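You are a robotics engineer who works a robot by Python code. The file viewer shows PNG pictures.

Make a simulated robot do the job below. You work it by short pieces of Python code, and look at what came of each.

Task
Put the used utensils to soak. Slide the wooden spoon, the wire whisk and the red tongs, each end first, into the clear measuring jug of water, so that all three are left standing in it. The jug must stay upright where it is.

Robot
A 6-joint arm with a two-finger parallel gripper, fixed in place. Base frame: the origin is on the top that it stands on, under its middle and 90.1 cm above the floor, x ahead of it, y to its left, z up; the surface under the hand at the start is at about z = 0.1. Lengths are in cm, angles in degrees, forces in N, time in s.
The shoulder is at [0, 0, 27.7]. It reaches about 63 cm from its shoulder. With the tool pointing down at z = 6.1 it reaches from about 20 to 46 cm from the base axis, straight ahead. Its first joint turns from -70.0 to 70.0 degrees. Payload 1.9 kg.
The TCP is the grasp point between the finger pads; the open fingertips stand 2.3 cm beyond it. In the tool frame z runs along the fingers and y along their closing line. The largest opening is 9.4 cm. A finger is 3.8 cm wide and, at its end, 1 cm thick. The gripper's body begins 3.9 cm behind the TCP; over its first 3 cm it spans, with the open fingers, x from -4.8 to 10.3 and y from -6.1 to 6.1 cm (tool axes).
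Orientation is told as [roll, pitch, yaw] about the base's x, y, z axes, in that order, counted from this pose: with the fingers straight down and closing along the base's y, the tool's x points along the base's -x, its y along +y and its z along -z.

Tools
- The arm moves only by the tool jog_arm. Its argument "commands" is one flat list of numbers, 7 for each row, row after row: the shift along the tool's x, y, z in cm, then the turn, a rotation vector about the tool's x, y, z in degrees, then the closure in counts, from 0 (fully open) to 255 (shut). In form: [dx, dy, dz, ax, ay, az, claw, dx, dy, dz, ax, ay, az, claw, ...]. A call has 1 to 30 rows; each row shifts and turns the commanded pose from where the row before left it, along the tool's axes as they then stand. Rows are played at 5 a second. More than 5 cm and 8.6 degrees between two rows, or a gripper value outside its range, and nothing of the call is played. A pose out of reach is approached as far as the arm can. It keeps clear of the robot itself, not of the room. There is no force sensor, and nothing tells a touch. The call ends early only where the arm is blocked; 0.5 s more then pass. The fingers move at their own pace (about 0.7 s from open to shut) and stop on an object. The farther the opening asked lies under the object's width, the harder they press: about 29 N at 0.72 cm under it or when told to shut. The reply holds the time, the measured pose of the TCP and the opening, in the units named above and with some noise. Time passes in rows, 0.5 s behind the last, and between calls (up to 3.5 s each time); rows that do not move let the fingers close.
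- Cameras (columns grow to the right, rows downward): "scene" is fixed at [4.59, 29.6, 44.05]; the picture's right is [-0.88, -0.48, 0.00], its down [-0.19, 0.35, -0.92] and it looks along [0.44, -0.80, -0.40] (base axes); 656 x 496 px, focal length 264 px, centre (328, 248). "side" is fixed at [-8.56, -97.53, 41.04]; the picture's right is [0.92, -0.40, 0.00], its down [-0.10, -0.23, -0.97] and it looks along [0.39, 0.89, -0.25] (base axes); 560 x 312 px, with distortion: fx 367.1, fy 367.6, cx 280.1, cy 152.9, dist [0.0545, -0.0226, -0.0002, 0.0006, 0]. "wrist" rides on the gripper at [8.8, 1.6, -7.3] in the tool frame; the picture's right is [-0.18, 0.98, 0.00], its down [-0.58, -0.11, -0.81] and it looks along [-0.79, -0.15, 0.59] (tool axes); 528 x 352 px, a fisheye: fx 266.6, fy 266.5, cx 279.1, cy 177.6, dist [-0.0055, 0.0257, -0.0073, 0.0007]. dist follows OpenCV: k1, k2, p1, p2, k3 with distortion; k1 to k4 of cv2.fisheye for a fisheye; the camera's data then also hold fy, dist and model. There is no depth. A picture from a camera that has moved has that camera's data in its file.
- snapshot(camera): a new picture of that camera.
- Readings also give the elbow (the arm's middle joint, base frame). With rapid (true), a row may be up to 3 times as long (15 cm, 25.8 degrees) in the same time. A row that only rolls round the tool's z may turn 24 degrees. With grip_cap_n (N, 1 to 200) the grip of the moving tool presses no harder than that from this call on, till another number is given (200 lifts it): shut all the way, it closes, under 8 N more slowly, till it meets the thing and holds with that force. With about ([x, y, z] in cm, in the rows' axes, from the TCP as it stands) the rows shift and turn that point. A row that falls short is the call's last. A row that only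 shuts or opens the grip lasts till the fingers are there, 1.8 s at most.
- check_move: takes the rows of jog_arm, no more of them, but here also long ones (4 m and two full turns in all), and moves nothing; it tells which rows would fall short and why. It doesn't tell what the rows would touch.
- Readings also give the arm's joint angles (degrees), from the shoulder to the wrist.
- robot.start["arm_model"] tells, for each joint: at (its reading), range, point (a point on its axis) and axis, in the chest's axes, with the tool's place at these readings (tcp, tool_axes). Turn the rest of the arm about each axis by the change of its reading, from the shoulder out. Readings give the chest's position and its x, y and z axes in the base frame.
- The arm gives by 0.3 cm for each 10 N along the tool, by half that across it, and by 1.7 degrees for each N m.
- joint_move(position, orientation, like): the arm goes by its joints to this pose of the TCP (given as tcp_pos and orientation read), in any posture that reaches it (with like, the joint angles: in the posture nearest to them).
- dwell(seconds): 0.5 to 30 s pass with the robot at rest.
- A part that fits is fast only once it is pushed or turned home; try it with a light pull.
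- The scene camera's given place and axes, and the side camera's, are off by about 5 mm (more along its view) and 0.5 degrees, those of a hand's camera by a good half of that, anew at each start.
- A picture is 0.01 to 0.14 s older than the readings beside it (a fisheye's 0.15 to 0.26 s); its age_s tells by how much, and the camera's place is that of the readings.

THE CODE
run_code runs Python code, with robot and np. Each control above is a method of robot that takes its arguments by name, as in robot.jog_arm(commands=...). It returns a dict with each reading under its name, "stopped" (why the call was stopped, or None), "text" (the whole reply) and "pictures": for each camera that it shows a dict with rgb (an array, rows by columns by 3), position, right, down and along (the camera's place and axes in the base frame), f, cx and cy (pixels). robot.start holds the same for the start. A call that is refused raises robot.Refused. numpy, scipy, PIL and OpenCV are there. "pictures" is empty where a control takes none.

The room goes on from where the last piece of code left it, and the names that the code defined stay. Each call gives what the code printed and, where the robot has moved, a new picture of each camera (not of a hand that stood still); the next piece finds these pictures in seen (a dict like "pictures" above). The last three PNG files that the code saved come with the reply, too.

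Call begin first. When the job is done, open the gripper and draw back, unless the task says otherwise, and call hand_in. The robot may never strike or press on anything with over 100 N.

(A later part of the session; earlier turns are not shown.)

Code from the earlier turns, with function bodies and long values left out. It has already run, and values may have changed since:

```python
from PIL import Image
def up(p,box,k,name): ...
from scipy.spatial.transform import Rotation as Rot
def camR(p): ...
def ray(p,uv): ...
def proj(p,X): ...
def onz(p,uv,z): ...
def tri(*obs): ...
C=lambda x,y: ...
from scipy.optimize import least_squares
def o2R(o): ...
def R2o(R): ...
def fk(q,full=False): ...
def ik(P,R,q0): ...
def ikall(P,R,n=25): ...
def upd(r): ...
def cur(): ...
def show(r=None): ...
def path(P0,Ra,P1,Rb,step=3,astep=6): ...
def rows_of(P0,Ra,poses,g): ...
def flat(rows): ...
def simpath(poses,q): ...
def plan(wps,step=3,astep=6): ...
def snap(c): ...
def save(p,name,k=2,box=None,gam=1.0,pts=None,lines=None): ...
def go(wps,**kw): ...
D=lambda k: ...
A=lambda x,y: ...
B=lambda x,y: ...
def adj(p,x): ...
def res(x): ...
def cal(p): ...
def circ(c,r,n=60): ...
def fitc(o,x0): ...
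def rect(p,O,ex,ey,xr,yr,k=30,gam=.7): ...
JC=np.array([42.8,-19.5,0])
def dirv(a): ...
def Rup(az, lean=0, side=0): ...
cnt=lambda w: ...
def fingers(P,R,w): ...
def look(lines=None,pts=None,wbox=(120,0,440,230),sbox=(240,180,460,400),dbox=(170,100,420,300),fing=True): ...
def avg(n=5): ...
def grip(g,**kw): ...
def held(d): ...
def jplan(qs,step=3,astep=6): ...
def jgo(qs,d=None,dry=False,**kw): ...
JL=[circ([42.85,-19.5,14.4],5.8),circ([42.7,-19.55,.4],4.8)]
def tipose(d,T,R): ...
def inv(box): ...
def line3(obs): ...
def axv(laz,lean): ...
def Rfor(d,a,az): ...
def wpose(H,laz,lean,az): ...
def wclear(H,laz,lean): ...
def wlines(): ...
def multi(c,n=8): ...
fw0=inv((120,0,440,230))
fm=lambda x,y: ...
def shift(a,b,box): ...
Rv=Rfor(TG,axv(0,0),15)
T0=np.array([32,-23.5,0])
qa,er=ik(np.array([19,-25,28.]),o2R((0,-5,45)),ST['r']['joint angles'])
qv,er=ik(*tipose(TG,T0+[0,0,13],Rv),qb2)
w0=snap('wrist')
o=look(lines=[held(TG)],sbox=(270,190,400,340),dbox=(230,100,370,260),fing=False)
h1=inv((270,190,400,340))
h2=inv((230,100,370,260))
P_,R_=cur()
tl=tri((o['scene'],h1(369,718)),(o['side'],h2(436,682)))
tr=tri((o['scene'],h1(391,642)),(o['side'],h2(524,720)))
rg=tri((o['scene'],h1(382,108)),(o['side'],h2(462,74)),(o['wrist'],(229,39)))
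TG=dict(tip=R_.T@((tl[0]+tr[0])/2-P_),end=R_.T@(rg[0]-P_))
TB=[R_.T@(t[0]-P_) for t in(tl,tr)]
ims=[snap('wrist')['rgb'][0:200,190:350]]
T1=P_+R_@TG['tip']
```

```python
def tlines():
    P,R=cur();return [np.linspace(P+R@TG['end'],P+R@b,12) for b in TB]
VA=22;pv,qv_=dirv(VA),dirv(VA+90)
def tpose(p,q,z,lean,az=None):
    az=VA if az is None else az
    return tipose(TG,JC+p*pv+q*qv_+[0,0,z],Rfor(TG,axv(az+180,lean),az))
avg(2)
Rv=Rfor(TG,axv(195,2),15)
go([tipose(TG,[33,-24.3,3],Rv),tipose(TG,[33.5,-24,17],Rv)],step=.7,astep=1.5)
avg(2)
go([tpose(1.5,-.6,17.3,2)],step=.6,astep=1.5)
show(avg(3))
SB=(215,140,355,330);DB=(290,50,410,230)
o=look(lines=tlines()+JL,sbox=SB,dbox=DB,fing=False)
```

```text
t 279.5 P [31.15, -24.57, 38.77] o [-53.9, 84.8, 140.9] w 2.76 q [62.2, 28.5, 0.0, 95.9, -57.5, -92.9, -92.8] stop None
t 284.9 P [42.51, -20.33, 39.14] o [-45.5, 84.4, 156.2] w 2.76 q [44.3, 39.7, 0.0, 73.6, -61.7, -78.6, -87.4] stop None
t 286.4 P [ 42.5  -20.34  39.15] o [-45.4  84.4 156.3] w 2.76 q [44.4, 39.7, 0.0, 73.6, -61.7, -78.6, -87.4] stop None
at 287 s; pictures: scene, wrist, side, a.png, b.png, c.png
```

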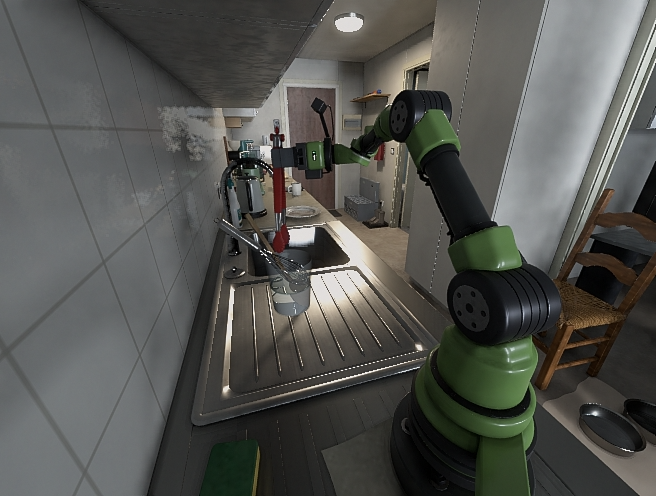

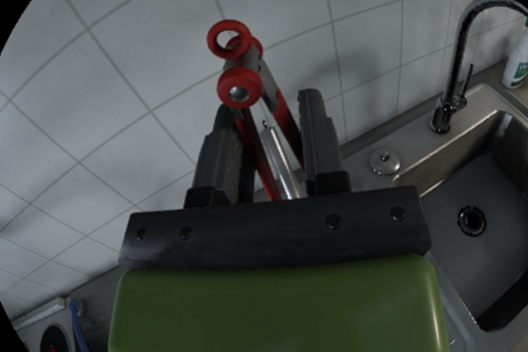

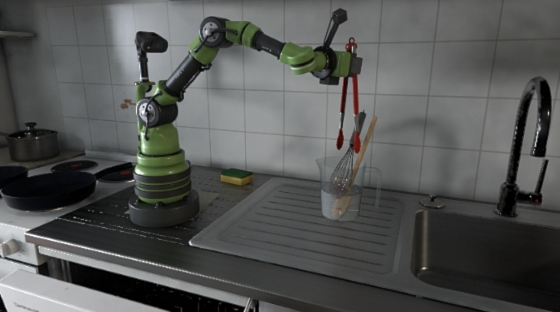

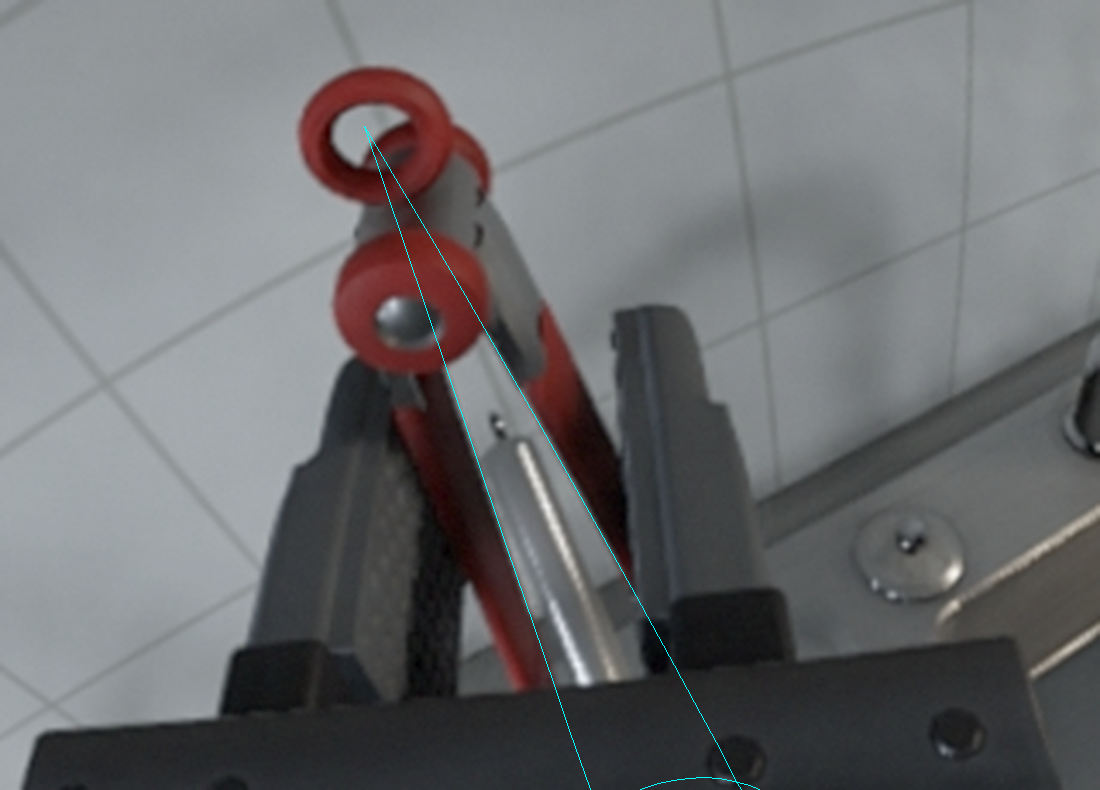

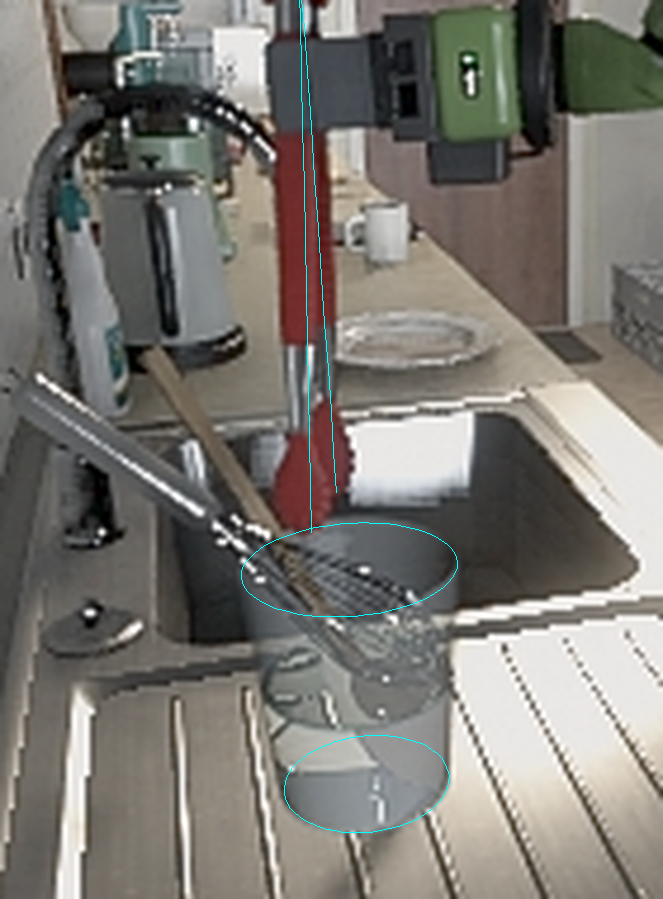

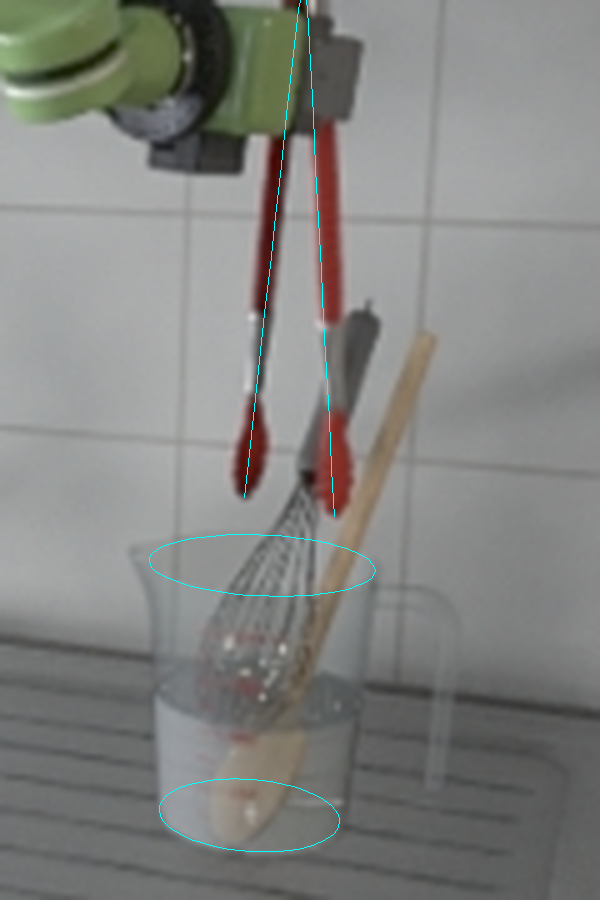

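```python
go([tpose(1.3,-.5,14.5,2.5),tpose(1.2,-.5,11.5,3)],step=.35,astep=1)
show(avg(2))
SB=(205,170,345,330);DB=(295,85,405,230)
o=look(lines=JL,sbox=SB,dbox=DB,fing=False)
```

```text
t 290.9 P [41.7, -20.59, 33.13] o [-60.5, 84.8, 141.8] w 2.75 q [45.7, 45.2, 0.0, 81.8, -54.2, -84.2, -99.5] stop None
t 291.9 P [ 41.7  -20.59  33.11] o [-60.4  84.8 141.8] w 2.75 q [45.7, 45.2, 0.0, 81.7, -54.2, -84.2, -99.5] stop None
at 292 s; pictures: scene, wrist, side, a.png, b.png, c.png
```

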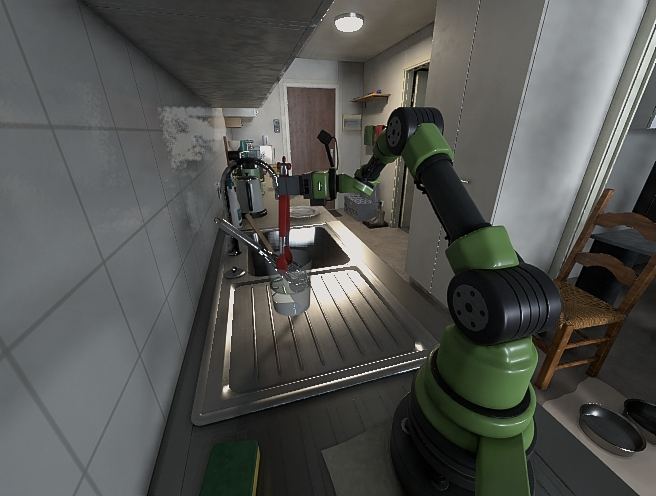

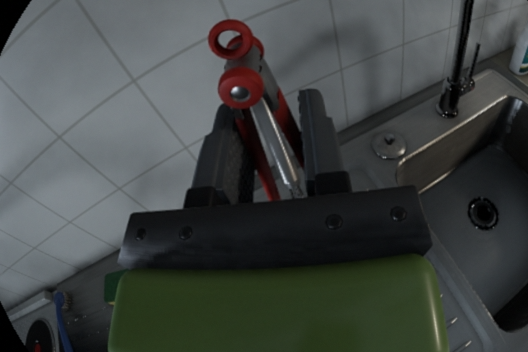

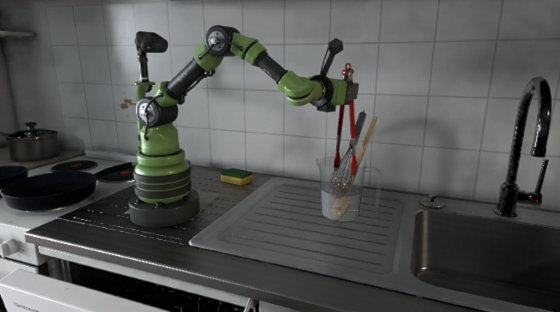

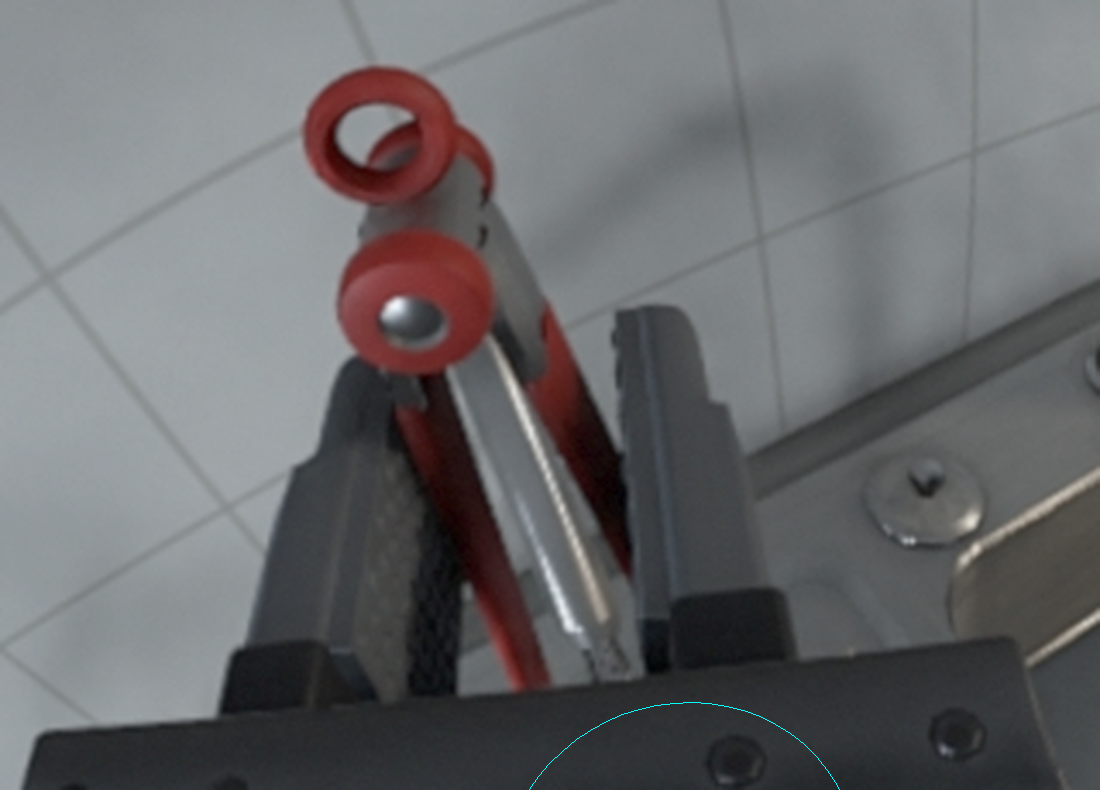

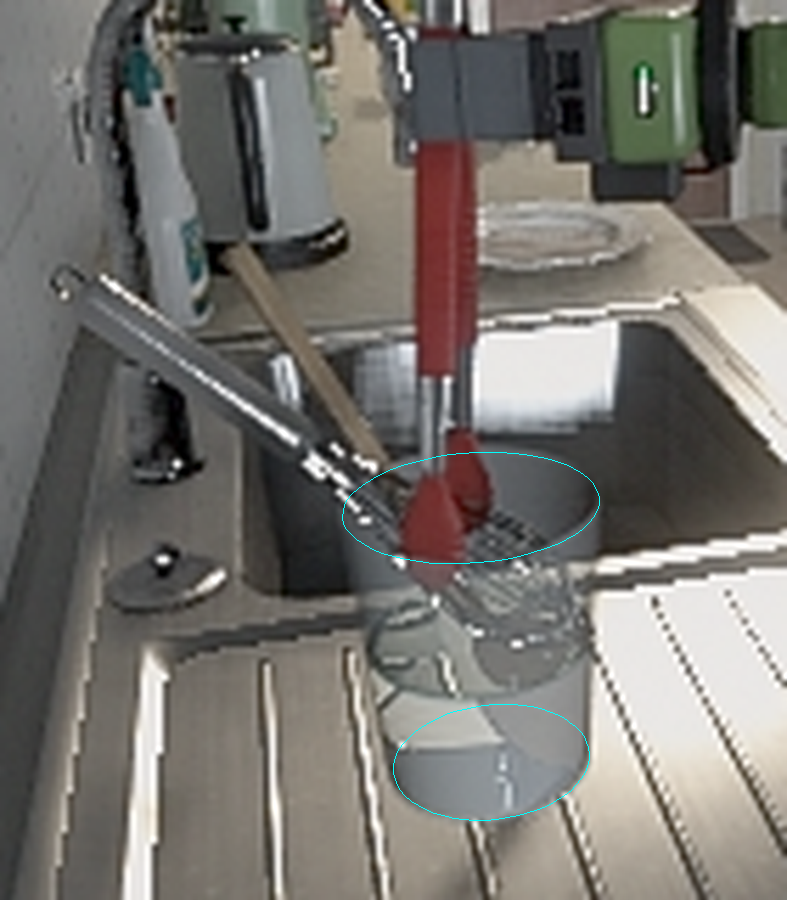

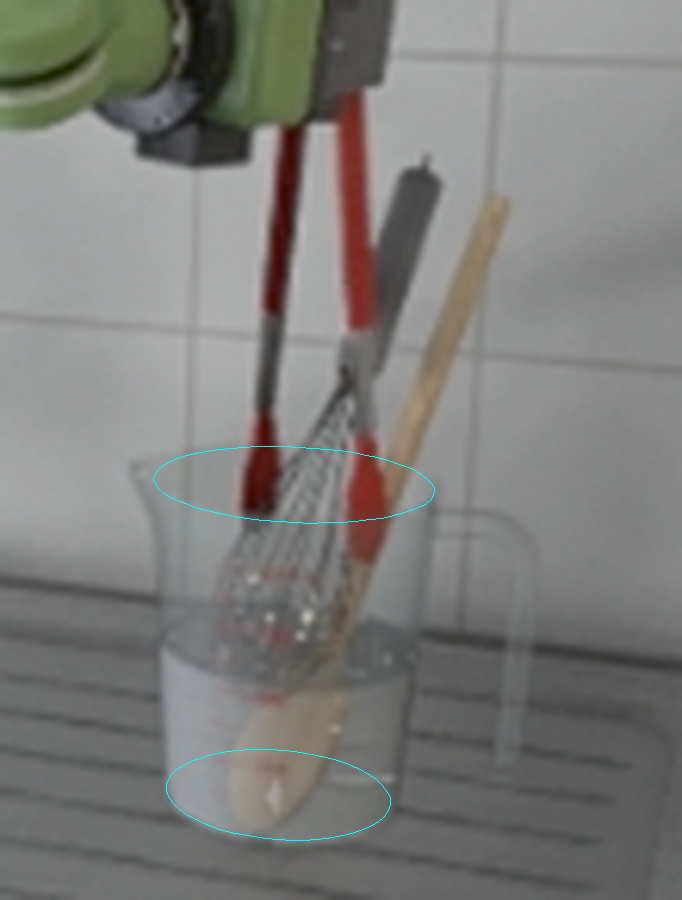

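```python
go([tpose(1.1,-.6,10,4),tpose(1.0,-.6,8.3,6)],step=.25,astep=.8)
show(avg(2))
o=look(lines=JL,sbox=SB,dbox=DB,fing=False)
```

```text
t 295.8 P [40.55, -21.15, 30.02] o [-101.2, 85.9, 100.7] w 2.81 q [47.5, 49.7, 0.0, 85.8, -47.4, -90.9, -106.6] stop None
t 296.8 P [ 40.55 -21.15  30.  ] o [-101.4   85.9  100.5] w 2.81 q [47.5, 49.7, 0.0, 85.8, -47.4, -90.9, -106.6] stop None
at 297 s; pictures: scene, wrist, side, a.png, b.png, c.png
```

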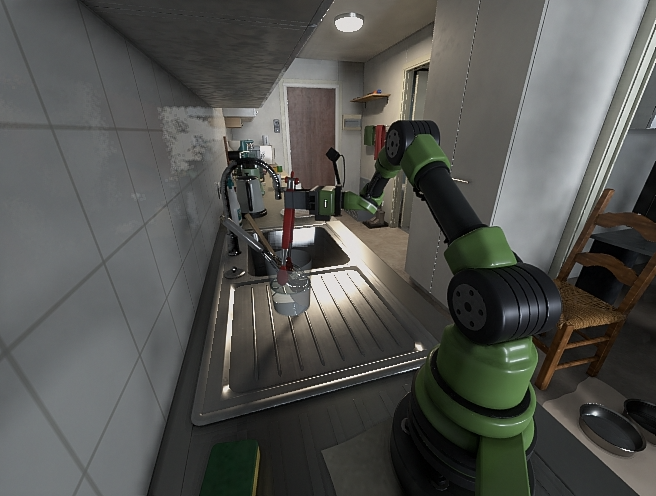

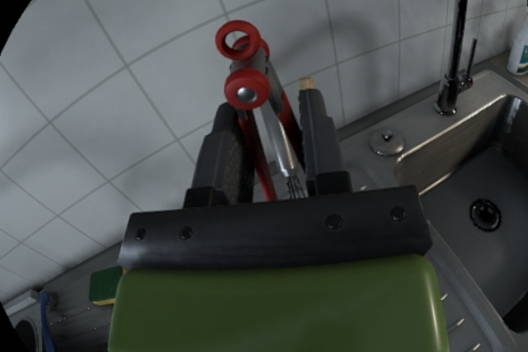

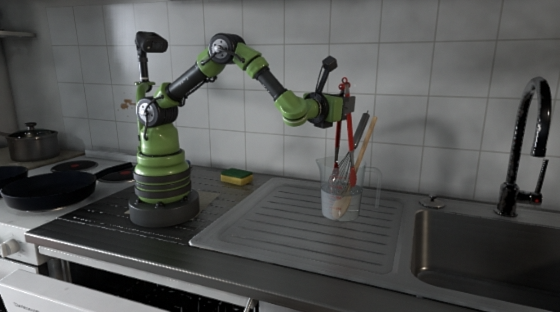

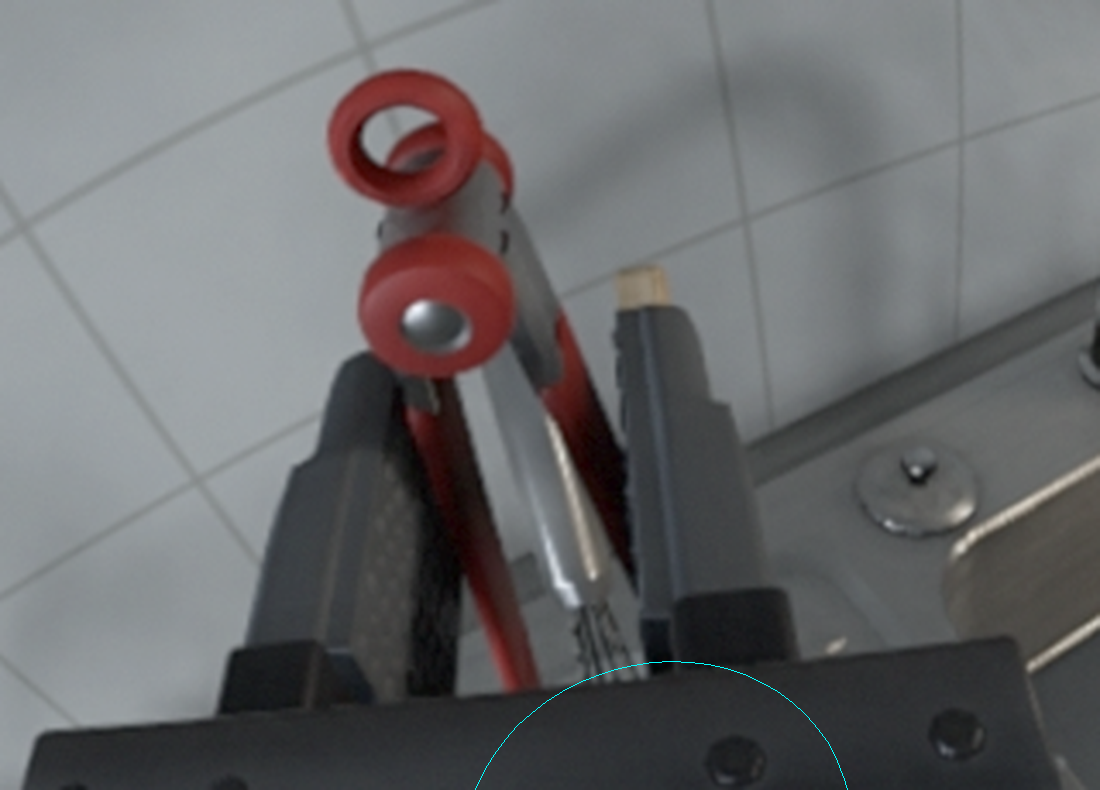

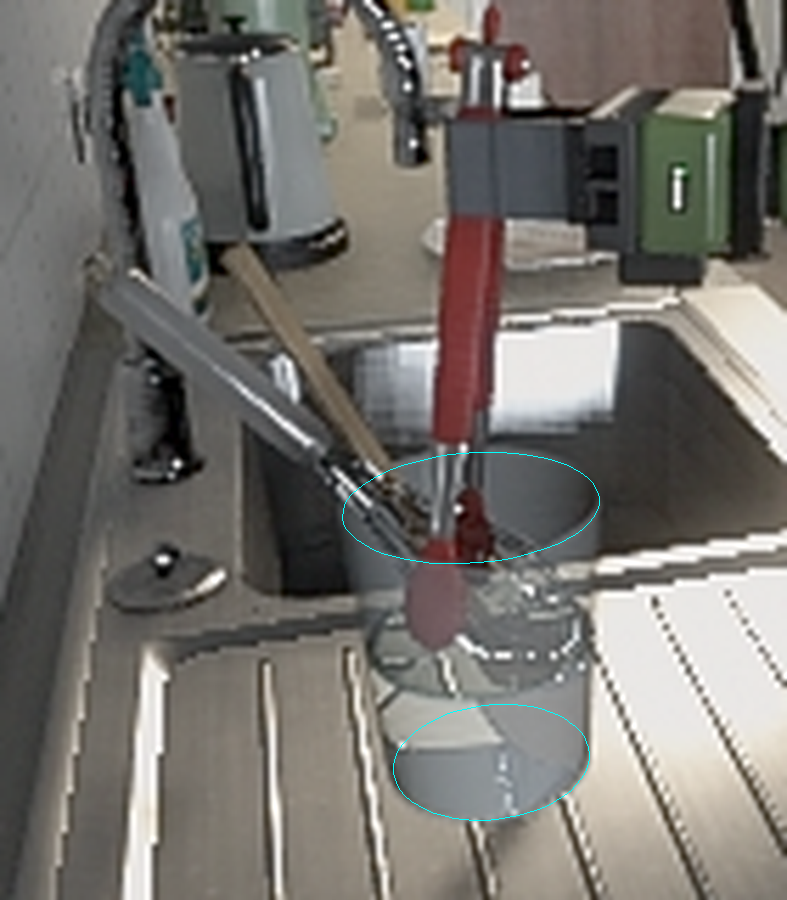

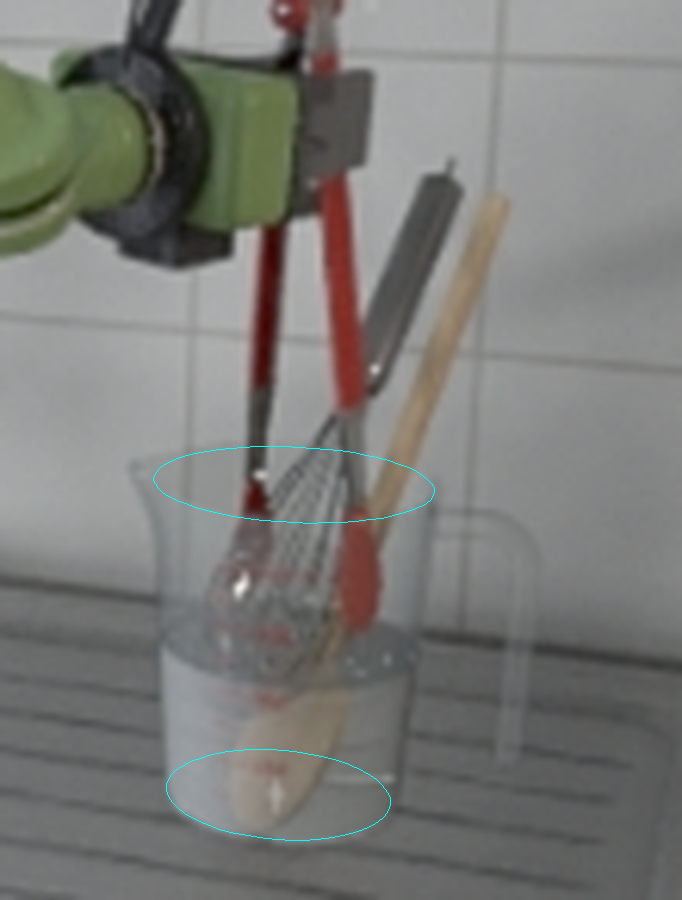

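```python
go([tpose(.9,-.7,6.2,10)],step=.25,astep=.6)
show(avg(2))
o=look(lines=JL,sbox=SB,dbox=DB,fing=False)
```

```text
t 300.2 P [39.04, -21.94, 27.73] o [-140.0, 83.7, 62.1] w 2.84 q [50.1, 54.3, 0.0, 87.5, -42.1, -99.6, -109.0] stop None
t 301.2 P [ 39.07 -21.94  27.72] o [-140.299   83.75    61.751] w 2.84 q [50.0, 54.3, 0.0, 87.7, -42.1, -99.6, -109.2] stop None
at 302 s; pictures: scene, wrist, side, a.png, b.png, c.png
```

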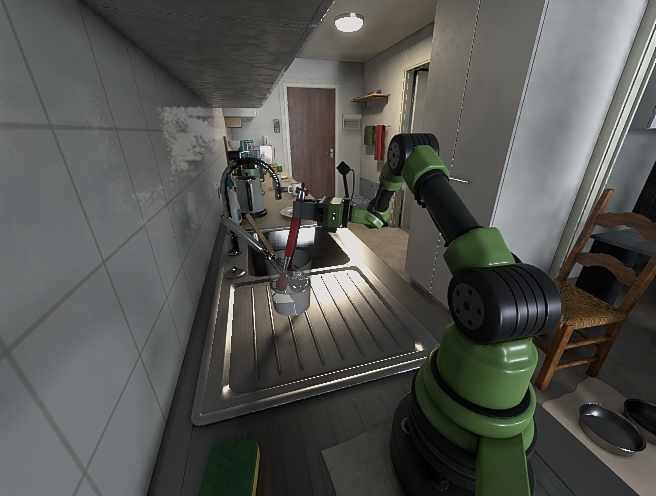

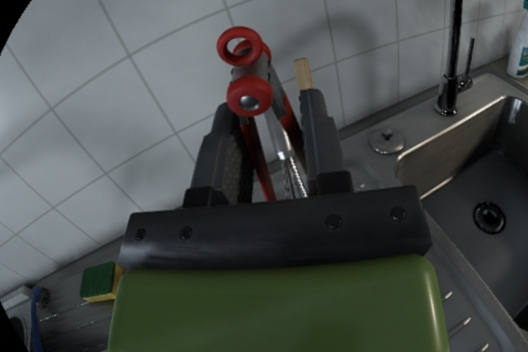

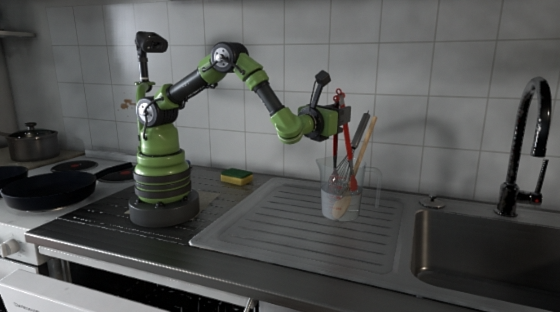

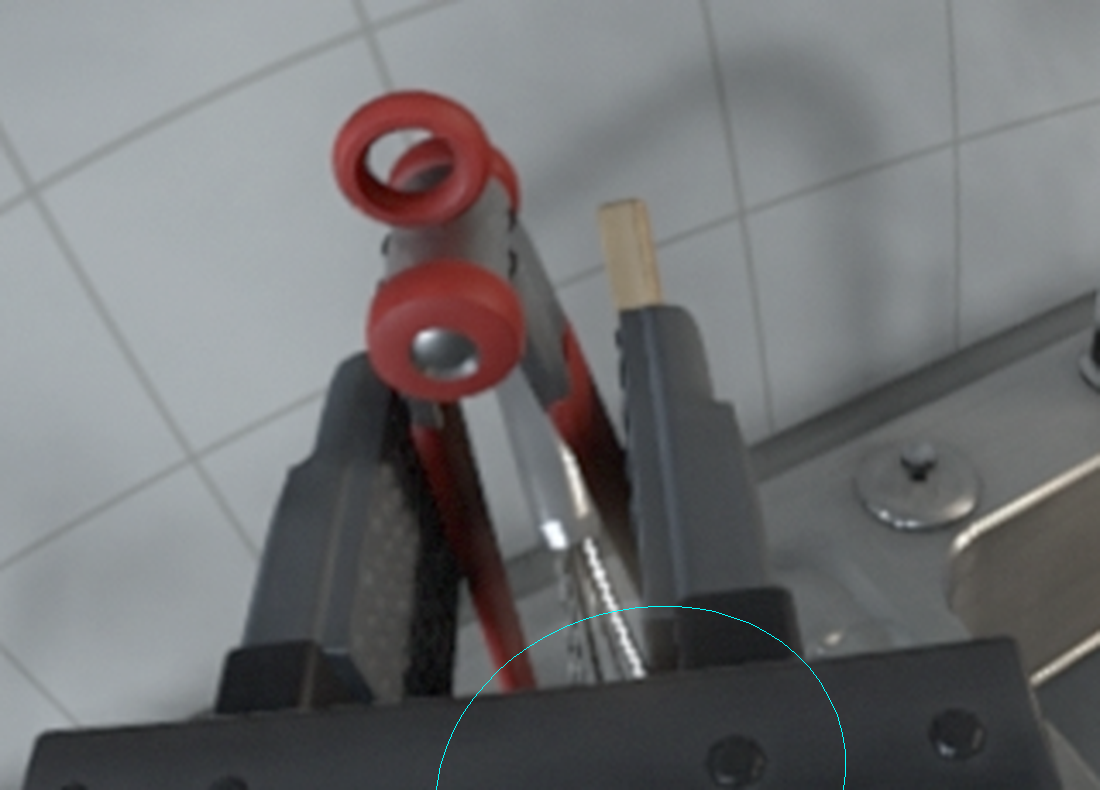

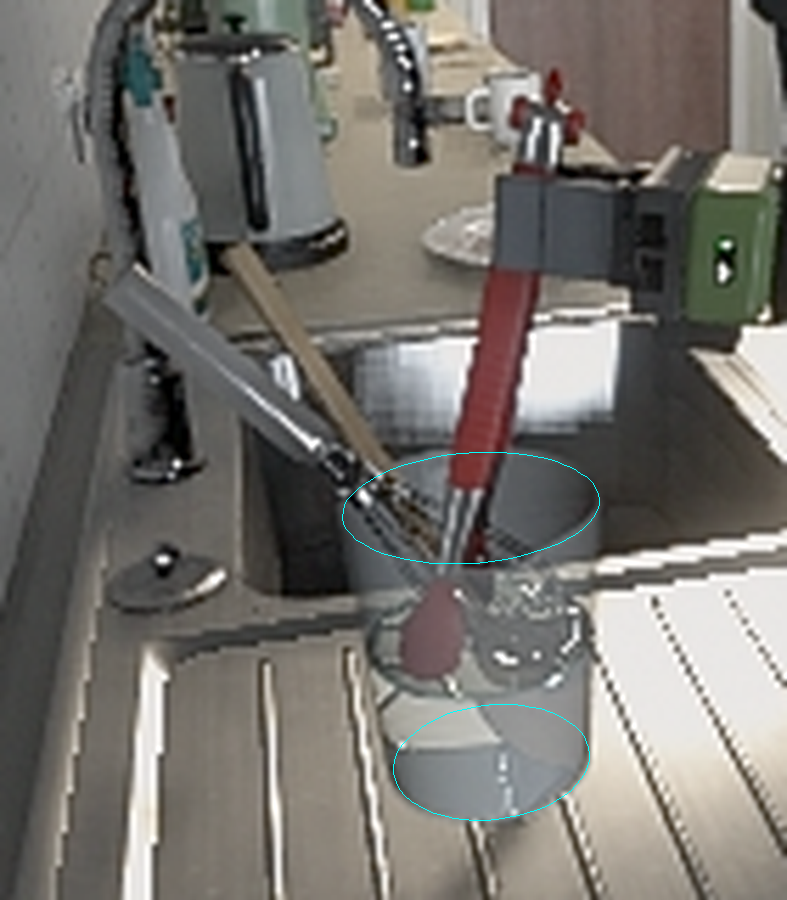

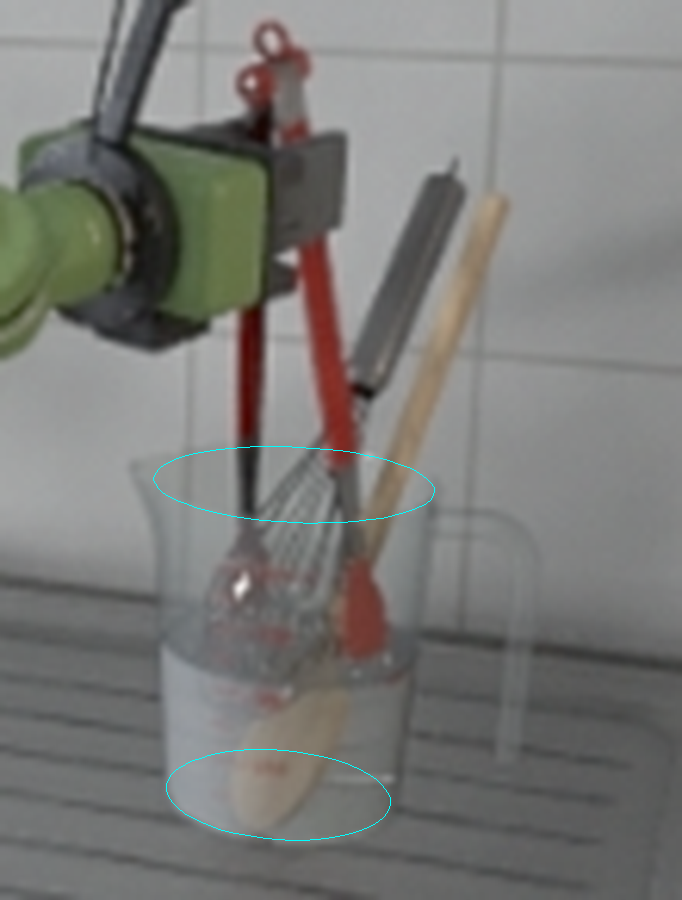

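```python
ps_,pd_=multi('scene',10),multi('side',10)
save(ps_,'b.png',9,box=(215,205,325,320),gam=.7);save(pd_,'c.png',9,box=(310,105,390,225),gam=.7)
k1,k2=inv(SB),inv(DB)
def pq(X): X=np.array(X)-JC;return np.array([X@pv,X@qv_,X[2]]).round(2)
for nm,a_,b_ in(('wend',(118,285),(447,182)),('wneck',(322,448),(366,386)),('send',(235,250),(497,198)),('ring',(553,85),(271,38))):
    t=tri((o['scene'],k1(*a_)),(o['side'],k2(*b_)));print(nm,pq(t[0]),t[1])
```

```text
wend [14.29  2.15 25.13] [0.16, 0.16]
wneck [ 6.55  0.84 17.24] [0.03, 0.03]
send [10.93 -2.42 25.37] [0.07, 0.07]
ring [-4.21 -1.1  33.18] [0.0, 0.0]
at 302 s; pictures: b.png, c.png
```

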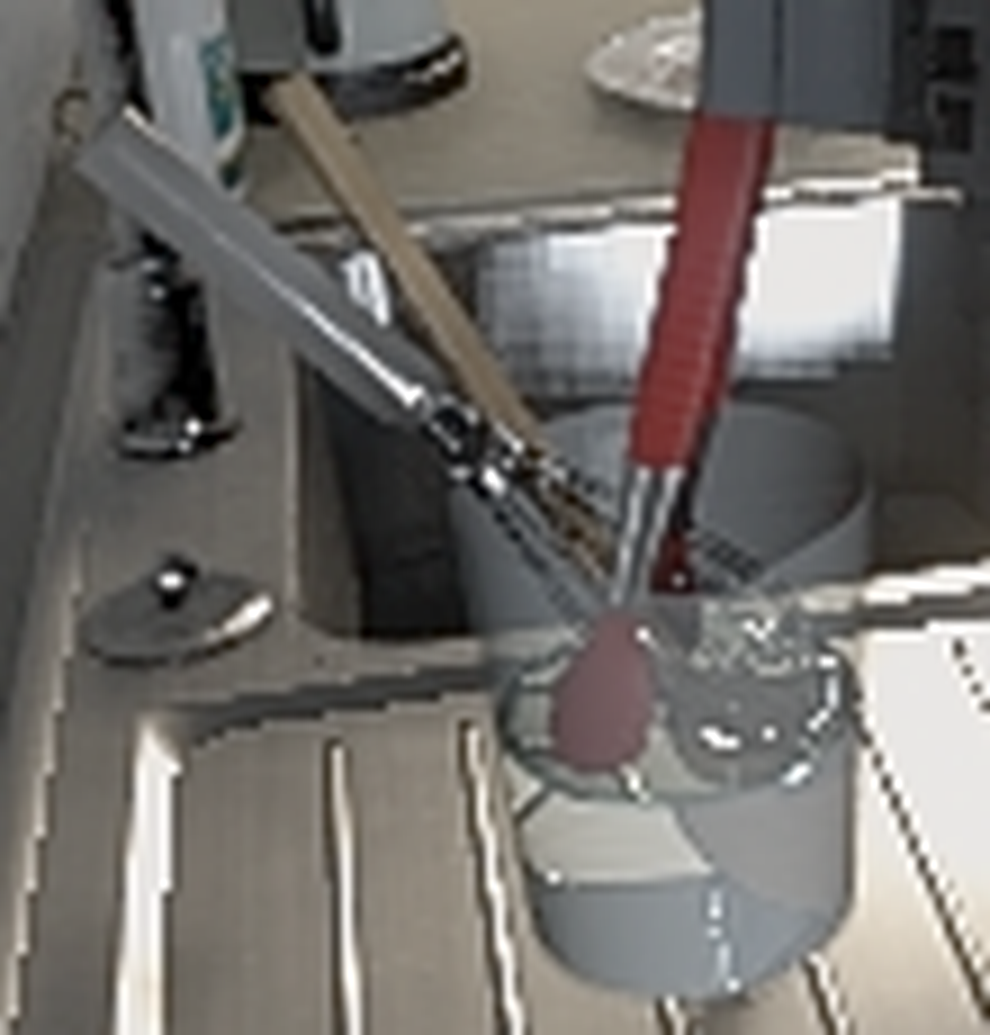

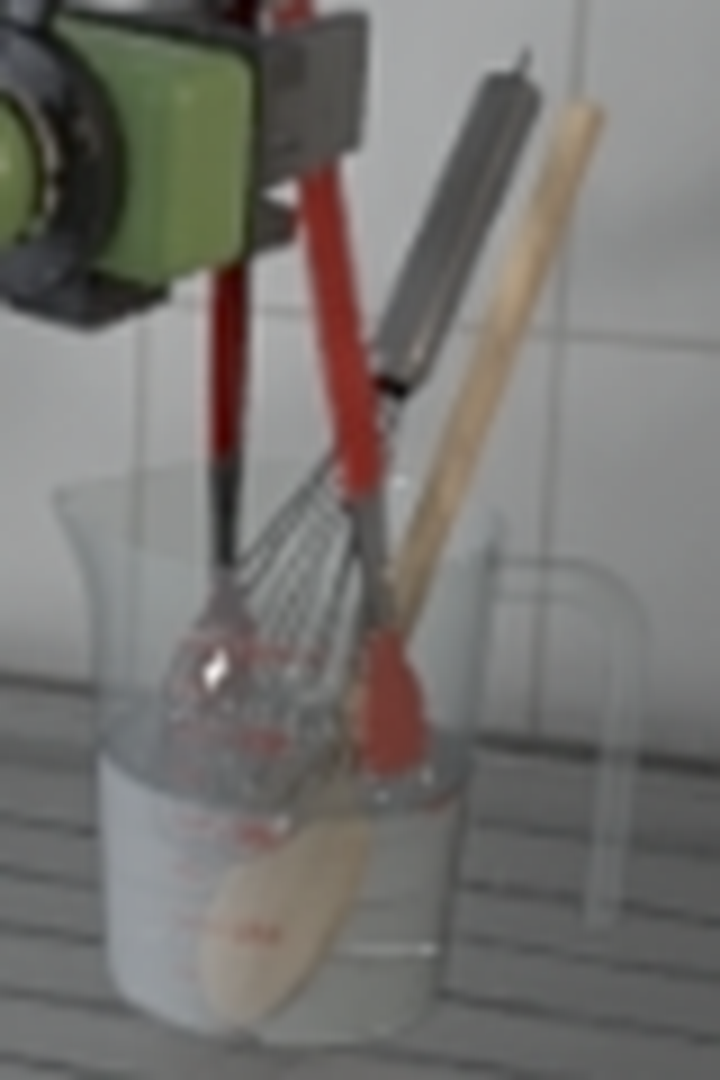

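```python
grip(255,grip_cap_n=3)
robot.dwell(seconds=1)
show(avg(2))
o=look(lines=JL,sbox=SB,dbox=DB,fing=False)
```

```text
t 302.7 P [38.92, -21.96, 27.67] o [-137.6, 84.1, 64.4] w 2.91 q [50.1, 54.3, 0.0, 87.7, -42.6, -99.2, -109.3] stop None
t 304.8 P [ 38.93 -21.95  27.64] o [-137.25   84.25   64.75] w 2.92 q [50.1, 54.3, 0.0, 87.6, -42.7, -99.1, -109.4] stop None
at 305 s; pictures: scene, wrist, side, a.png, b.png, c.png
```

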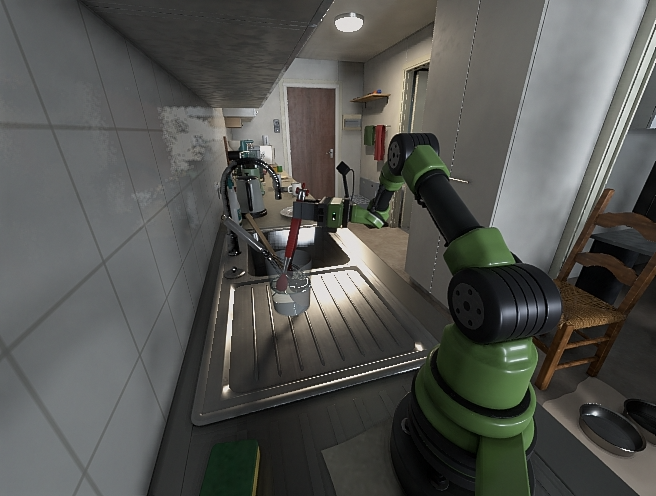

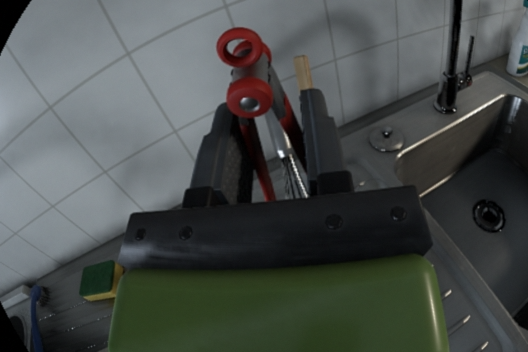

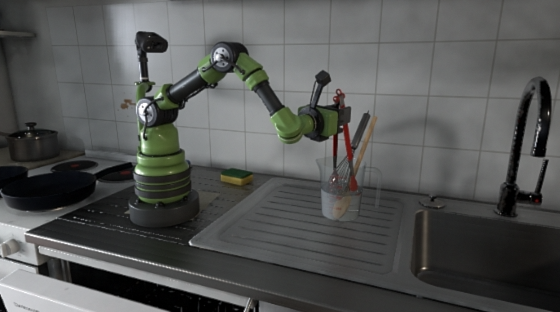

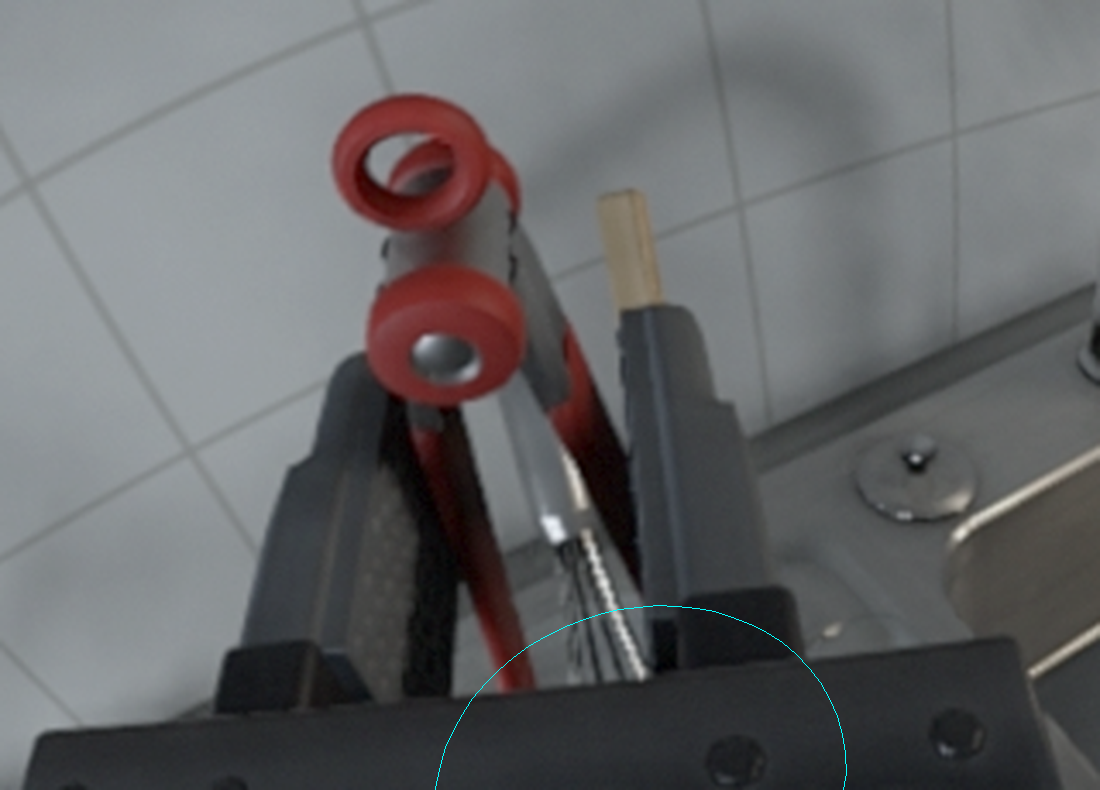

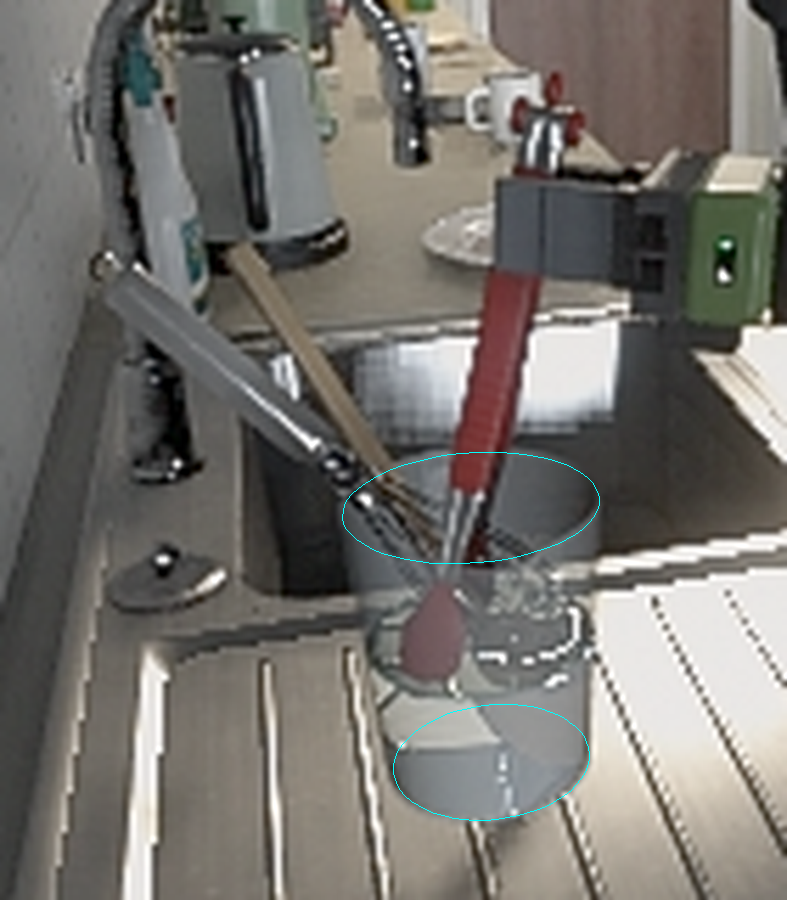

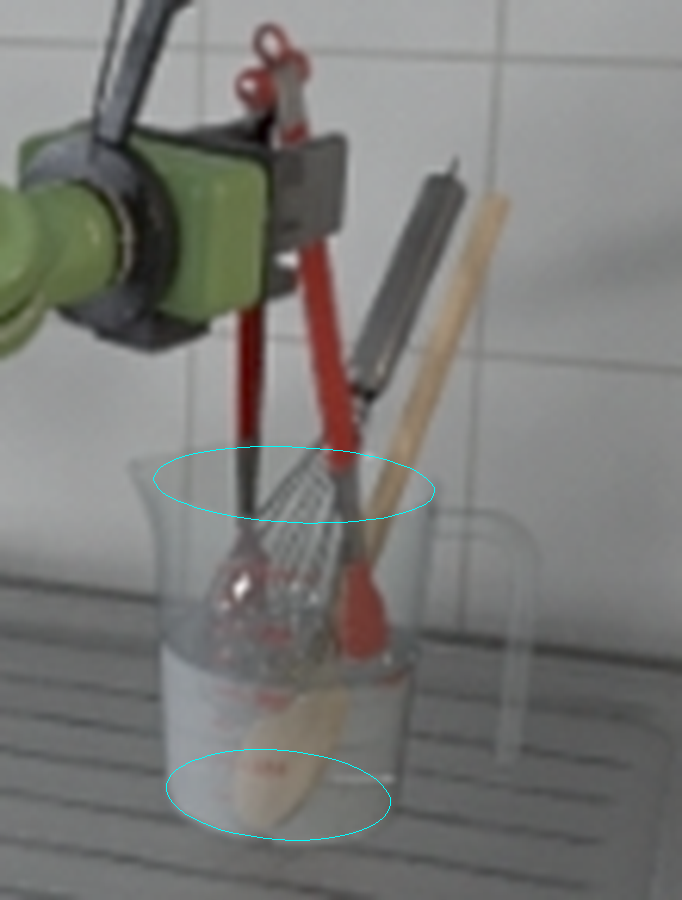

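```python
def tmodel(x):
    # x: tip centre (base), rotvec from ref frame, half opening
    R=Rot.from_rotvec(x[3:6]).as_matrix()@TREF;h=x[6]
    L=dict(ring=[27.3,0,0],tl=[0,-h,0],tr=[0,h,0],sl=[10.1,-(.55+(h-.55)*.66),0],sr=[10.1,.55+(h-.55)*.66,0],hl=[5.5,-(.55+(h-.55)*.83),0],hr=[5.5,.55+(h-.55)*.83,0])
    return {k:x[:3]+R@np.array(v) for k,v in L.items()},R
def tfit(obs,h0=3.3,hs=.15):
    global TREF
    P,R=cur();TREF=R;x0=np.r_[P+R@TG['tip'],0,0,0,h0]
    def f(x):
        M,Rm=tmodel(x);out=[[(x[6]-h0)/hs,(Rm[:,2]@R[:,1])/.04]]
        for p,nm,uv in obs: out.append((proj(p,M[nm])[0]-uv)/(2 if p.get('model')=='fisheye' else .6))
        return np.concatenate(out)
    r=least_squares(f,x0);M,Rm=tmodel(r.x);print('h',r.x[6].round(2),'res',r.fun.round(1))
    print({k:pq(v).tolist() for k,v in M.items()})
    return dict(tip=R.T@(r.x[:3]-P),end=R.T@(M['ring']-P)),[R.T@(M[k]-P) for k in('tl','tr')]
S_,D_,W_=o['scene'],o['side'],o['wrist']
TG,TB=tfit([(S_,'ring',k1(554,89)),(D_,'ring',k2(269,42)),(W_,'ring',fw0(408,162)),(S_,'tl',k1(428,685)),(D_,'tr',k2(366,662)),(S_,'sl',k1(470,490)),(D_,'sl',k2(247,440)),(D_,'sr',k2(342,468))],hs=.3);print(TG)
P_,R_=cur()
go([(P_+[0,0,2.0]-.4*pv,R_)],step=.2)
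show(avg(2))
o=look(lines=JL+tlines(),sbox=SB,dbox=DB,fing=False)
```

```text
h 3.12 res [-0.6 -0.7 -0.3  0.7  0.1  0.7  0.2  0.7  0.2  0.9  0.5  2.7 -0.  -1.5
  0.3 -1.8 -0.8 -3.1]
{'ring': [-4.21, -1.03, 32.94], 'tl': [1.73, 3.25, 6.45], 'tr': [1.88, -2.99, 6.21], 'sl': [-0.48, 1.94, 16.26], 'sr': [-0.37, -2.55, 16.09], 'hl': [0.53, 2.58, 11.79], 'hr': [0.66, -2.79, 11.59]}
{'tip': array([-21.72922342,   0.51609142,   4.72521129]), 'end': array([ 5.26133665, -0.14839507,  0.68069346])}
t 307.8 P [38.69, -22.13, 29.49] o [-138.7, 84.0, 63.5] w 2.92 q [50.5, 51.3, 0.0, 87.9, -43.3, -98.7, -106.8] stop None
t 308.8 P [ 38.72 -22.12  29.47] o [-138.55   83.95   63.55] w 2.92 q [50.5, 51.4, 0.0, 87.9, -43.3, -98.7, -106.8] stop None
at 309 s; pictures: scene, wrist, side, a.png, b.png, c.png
```

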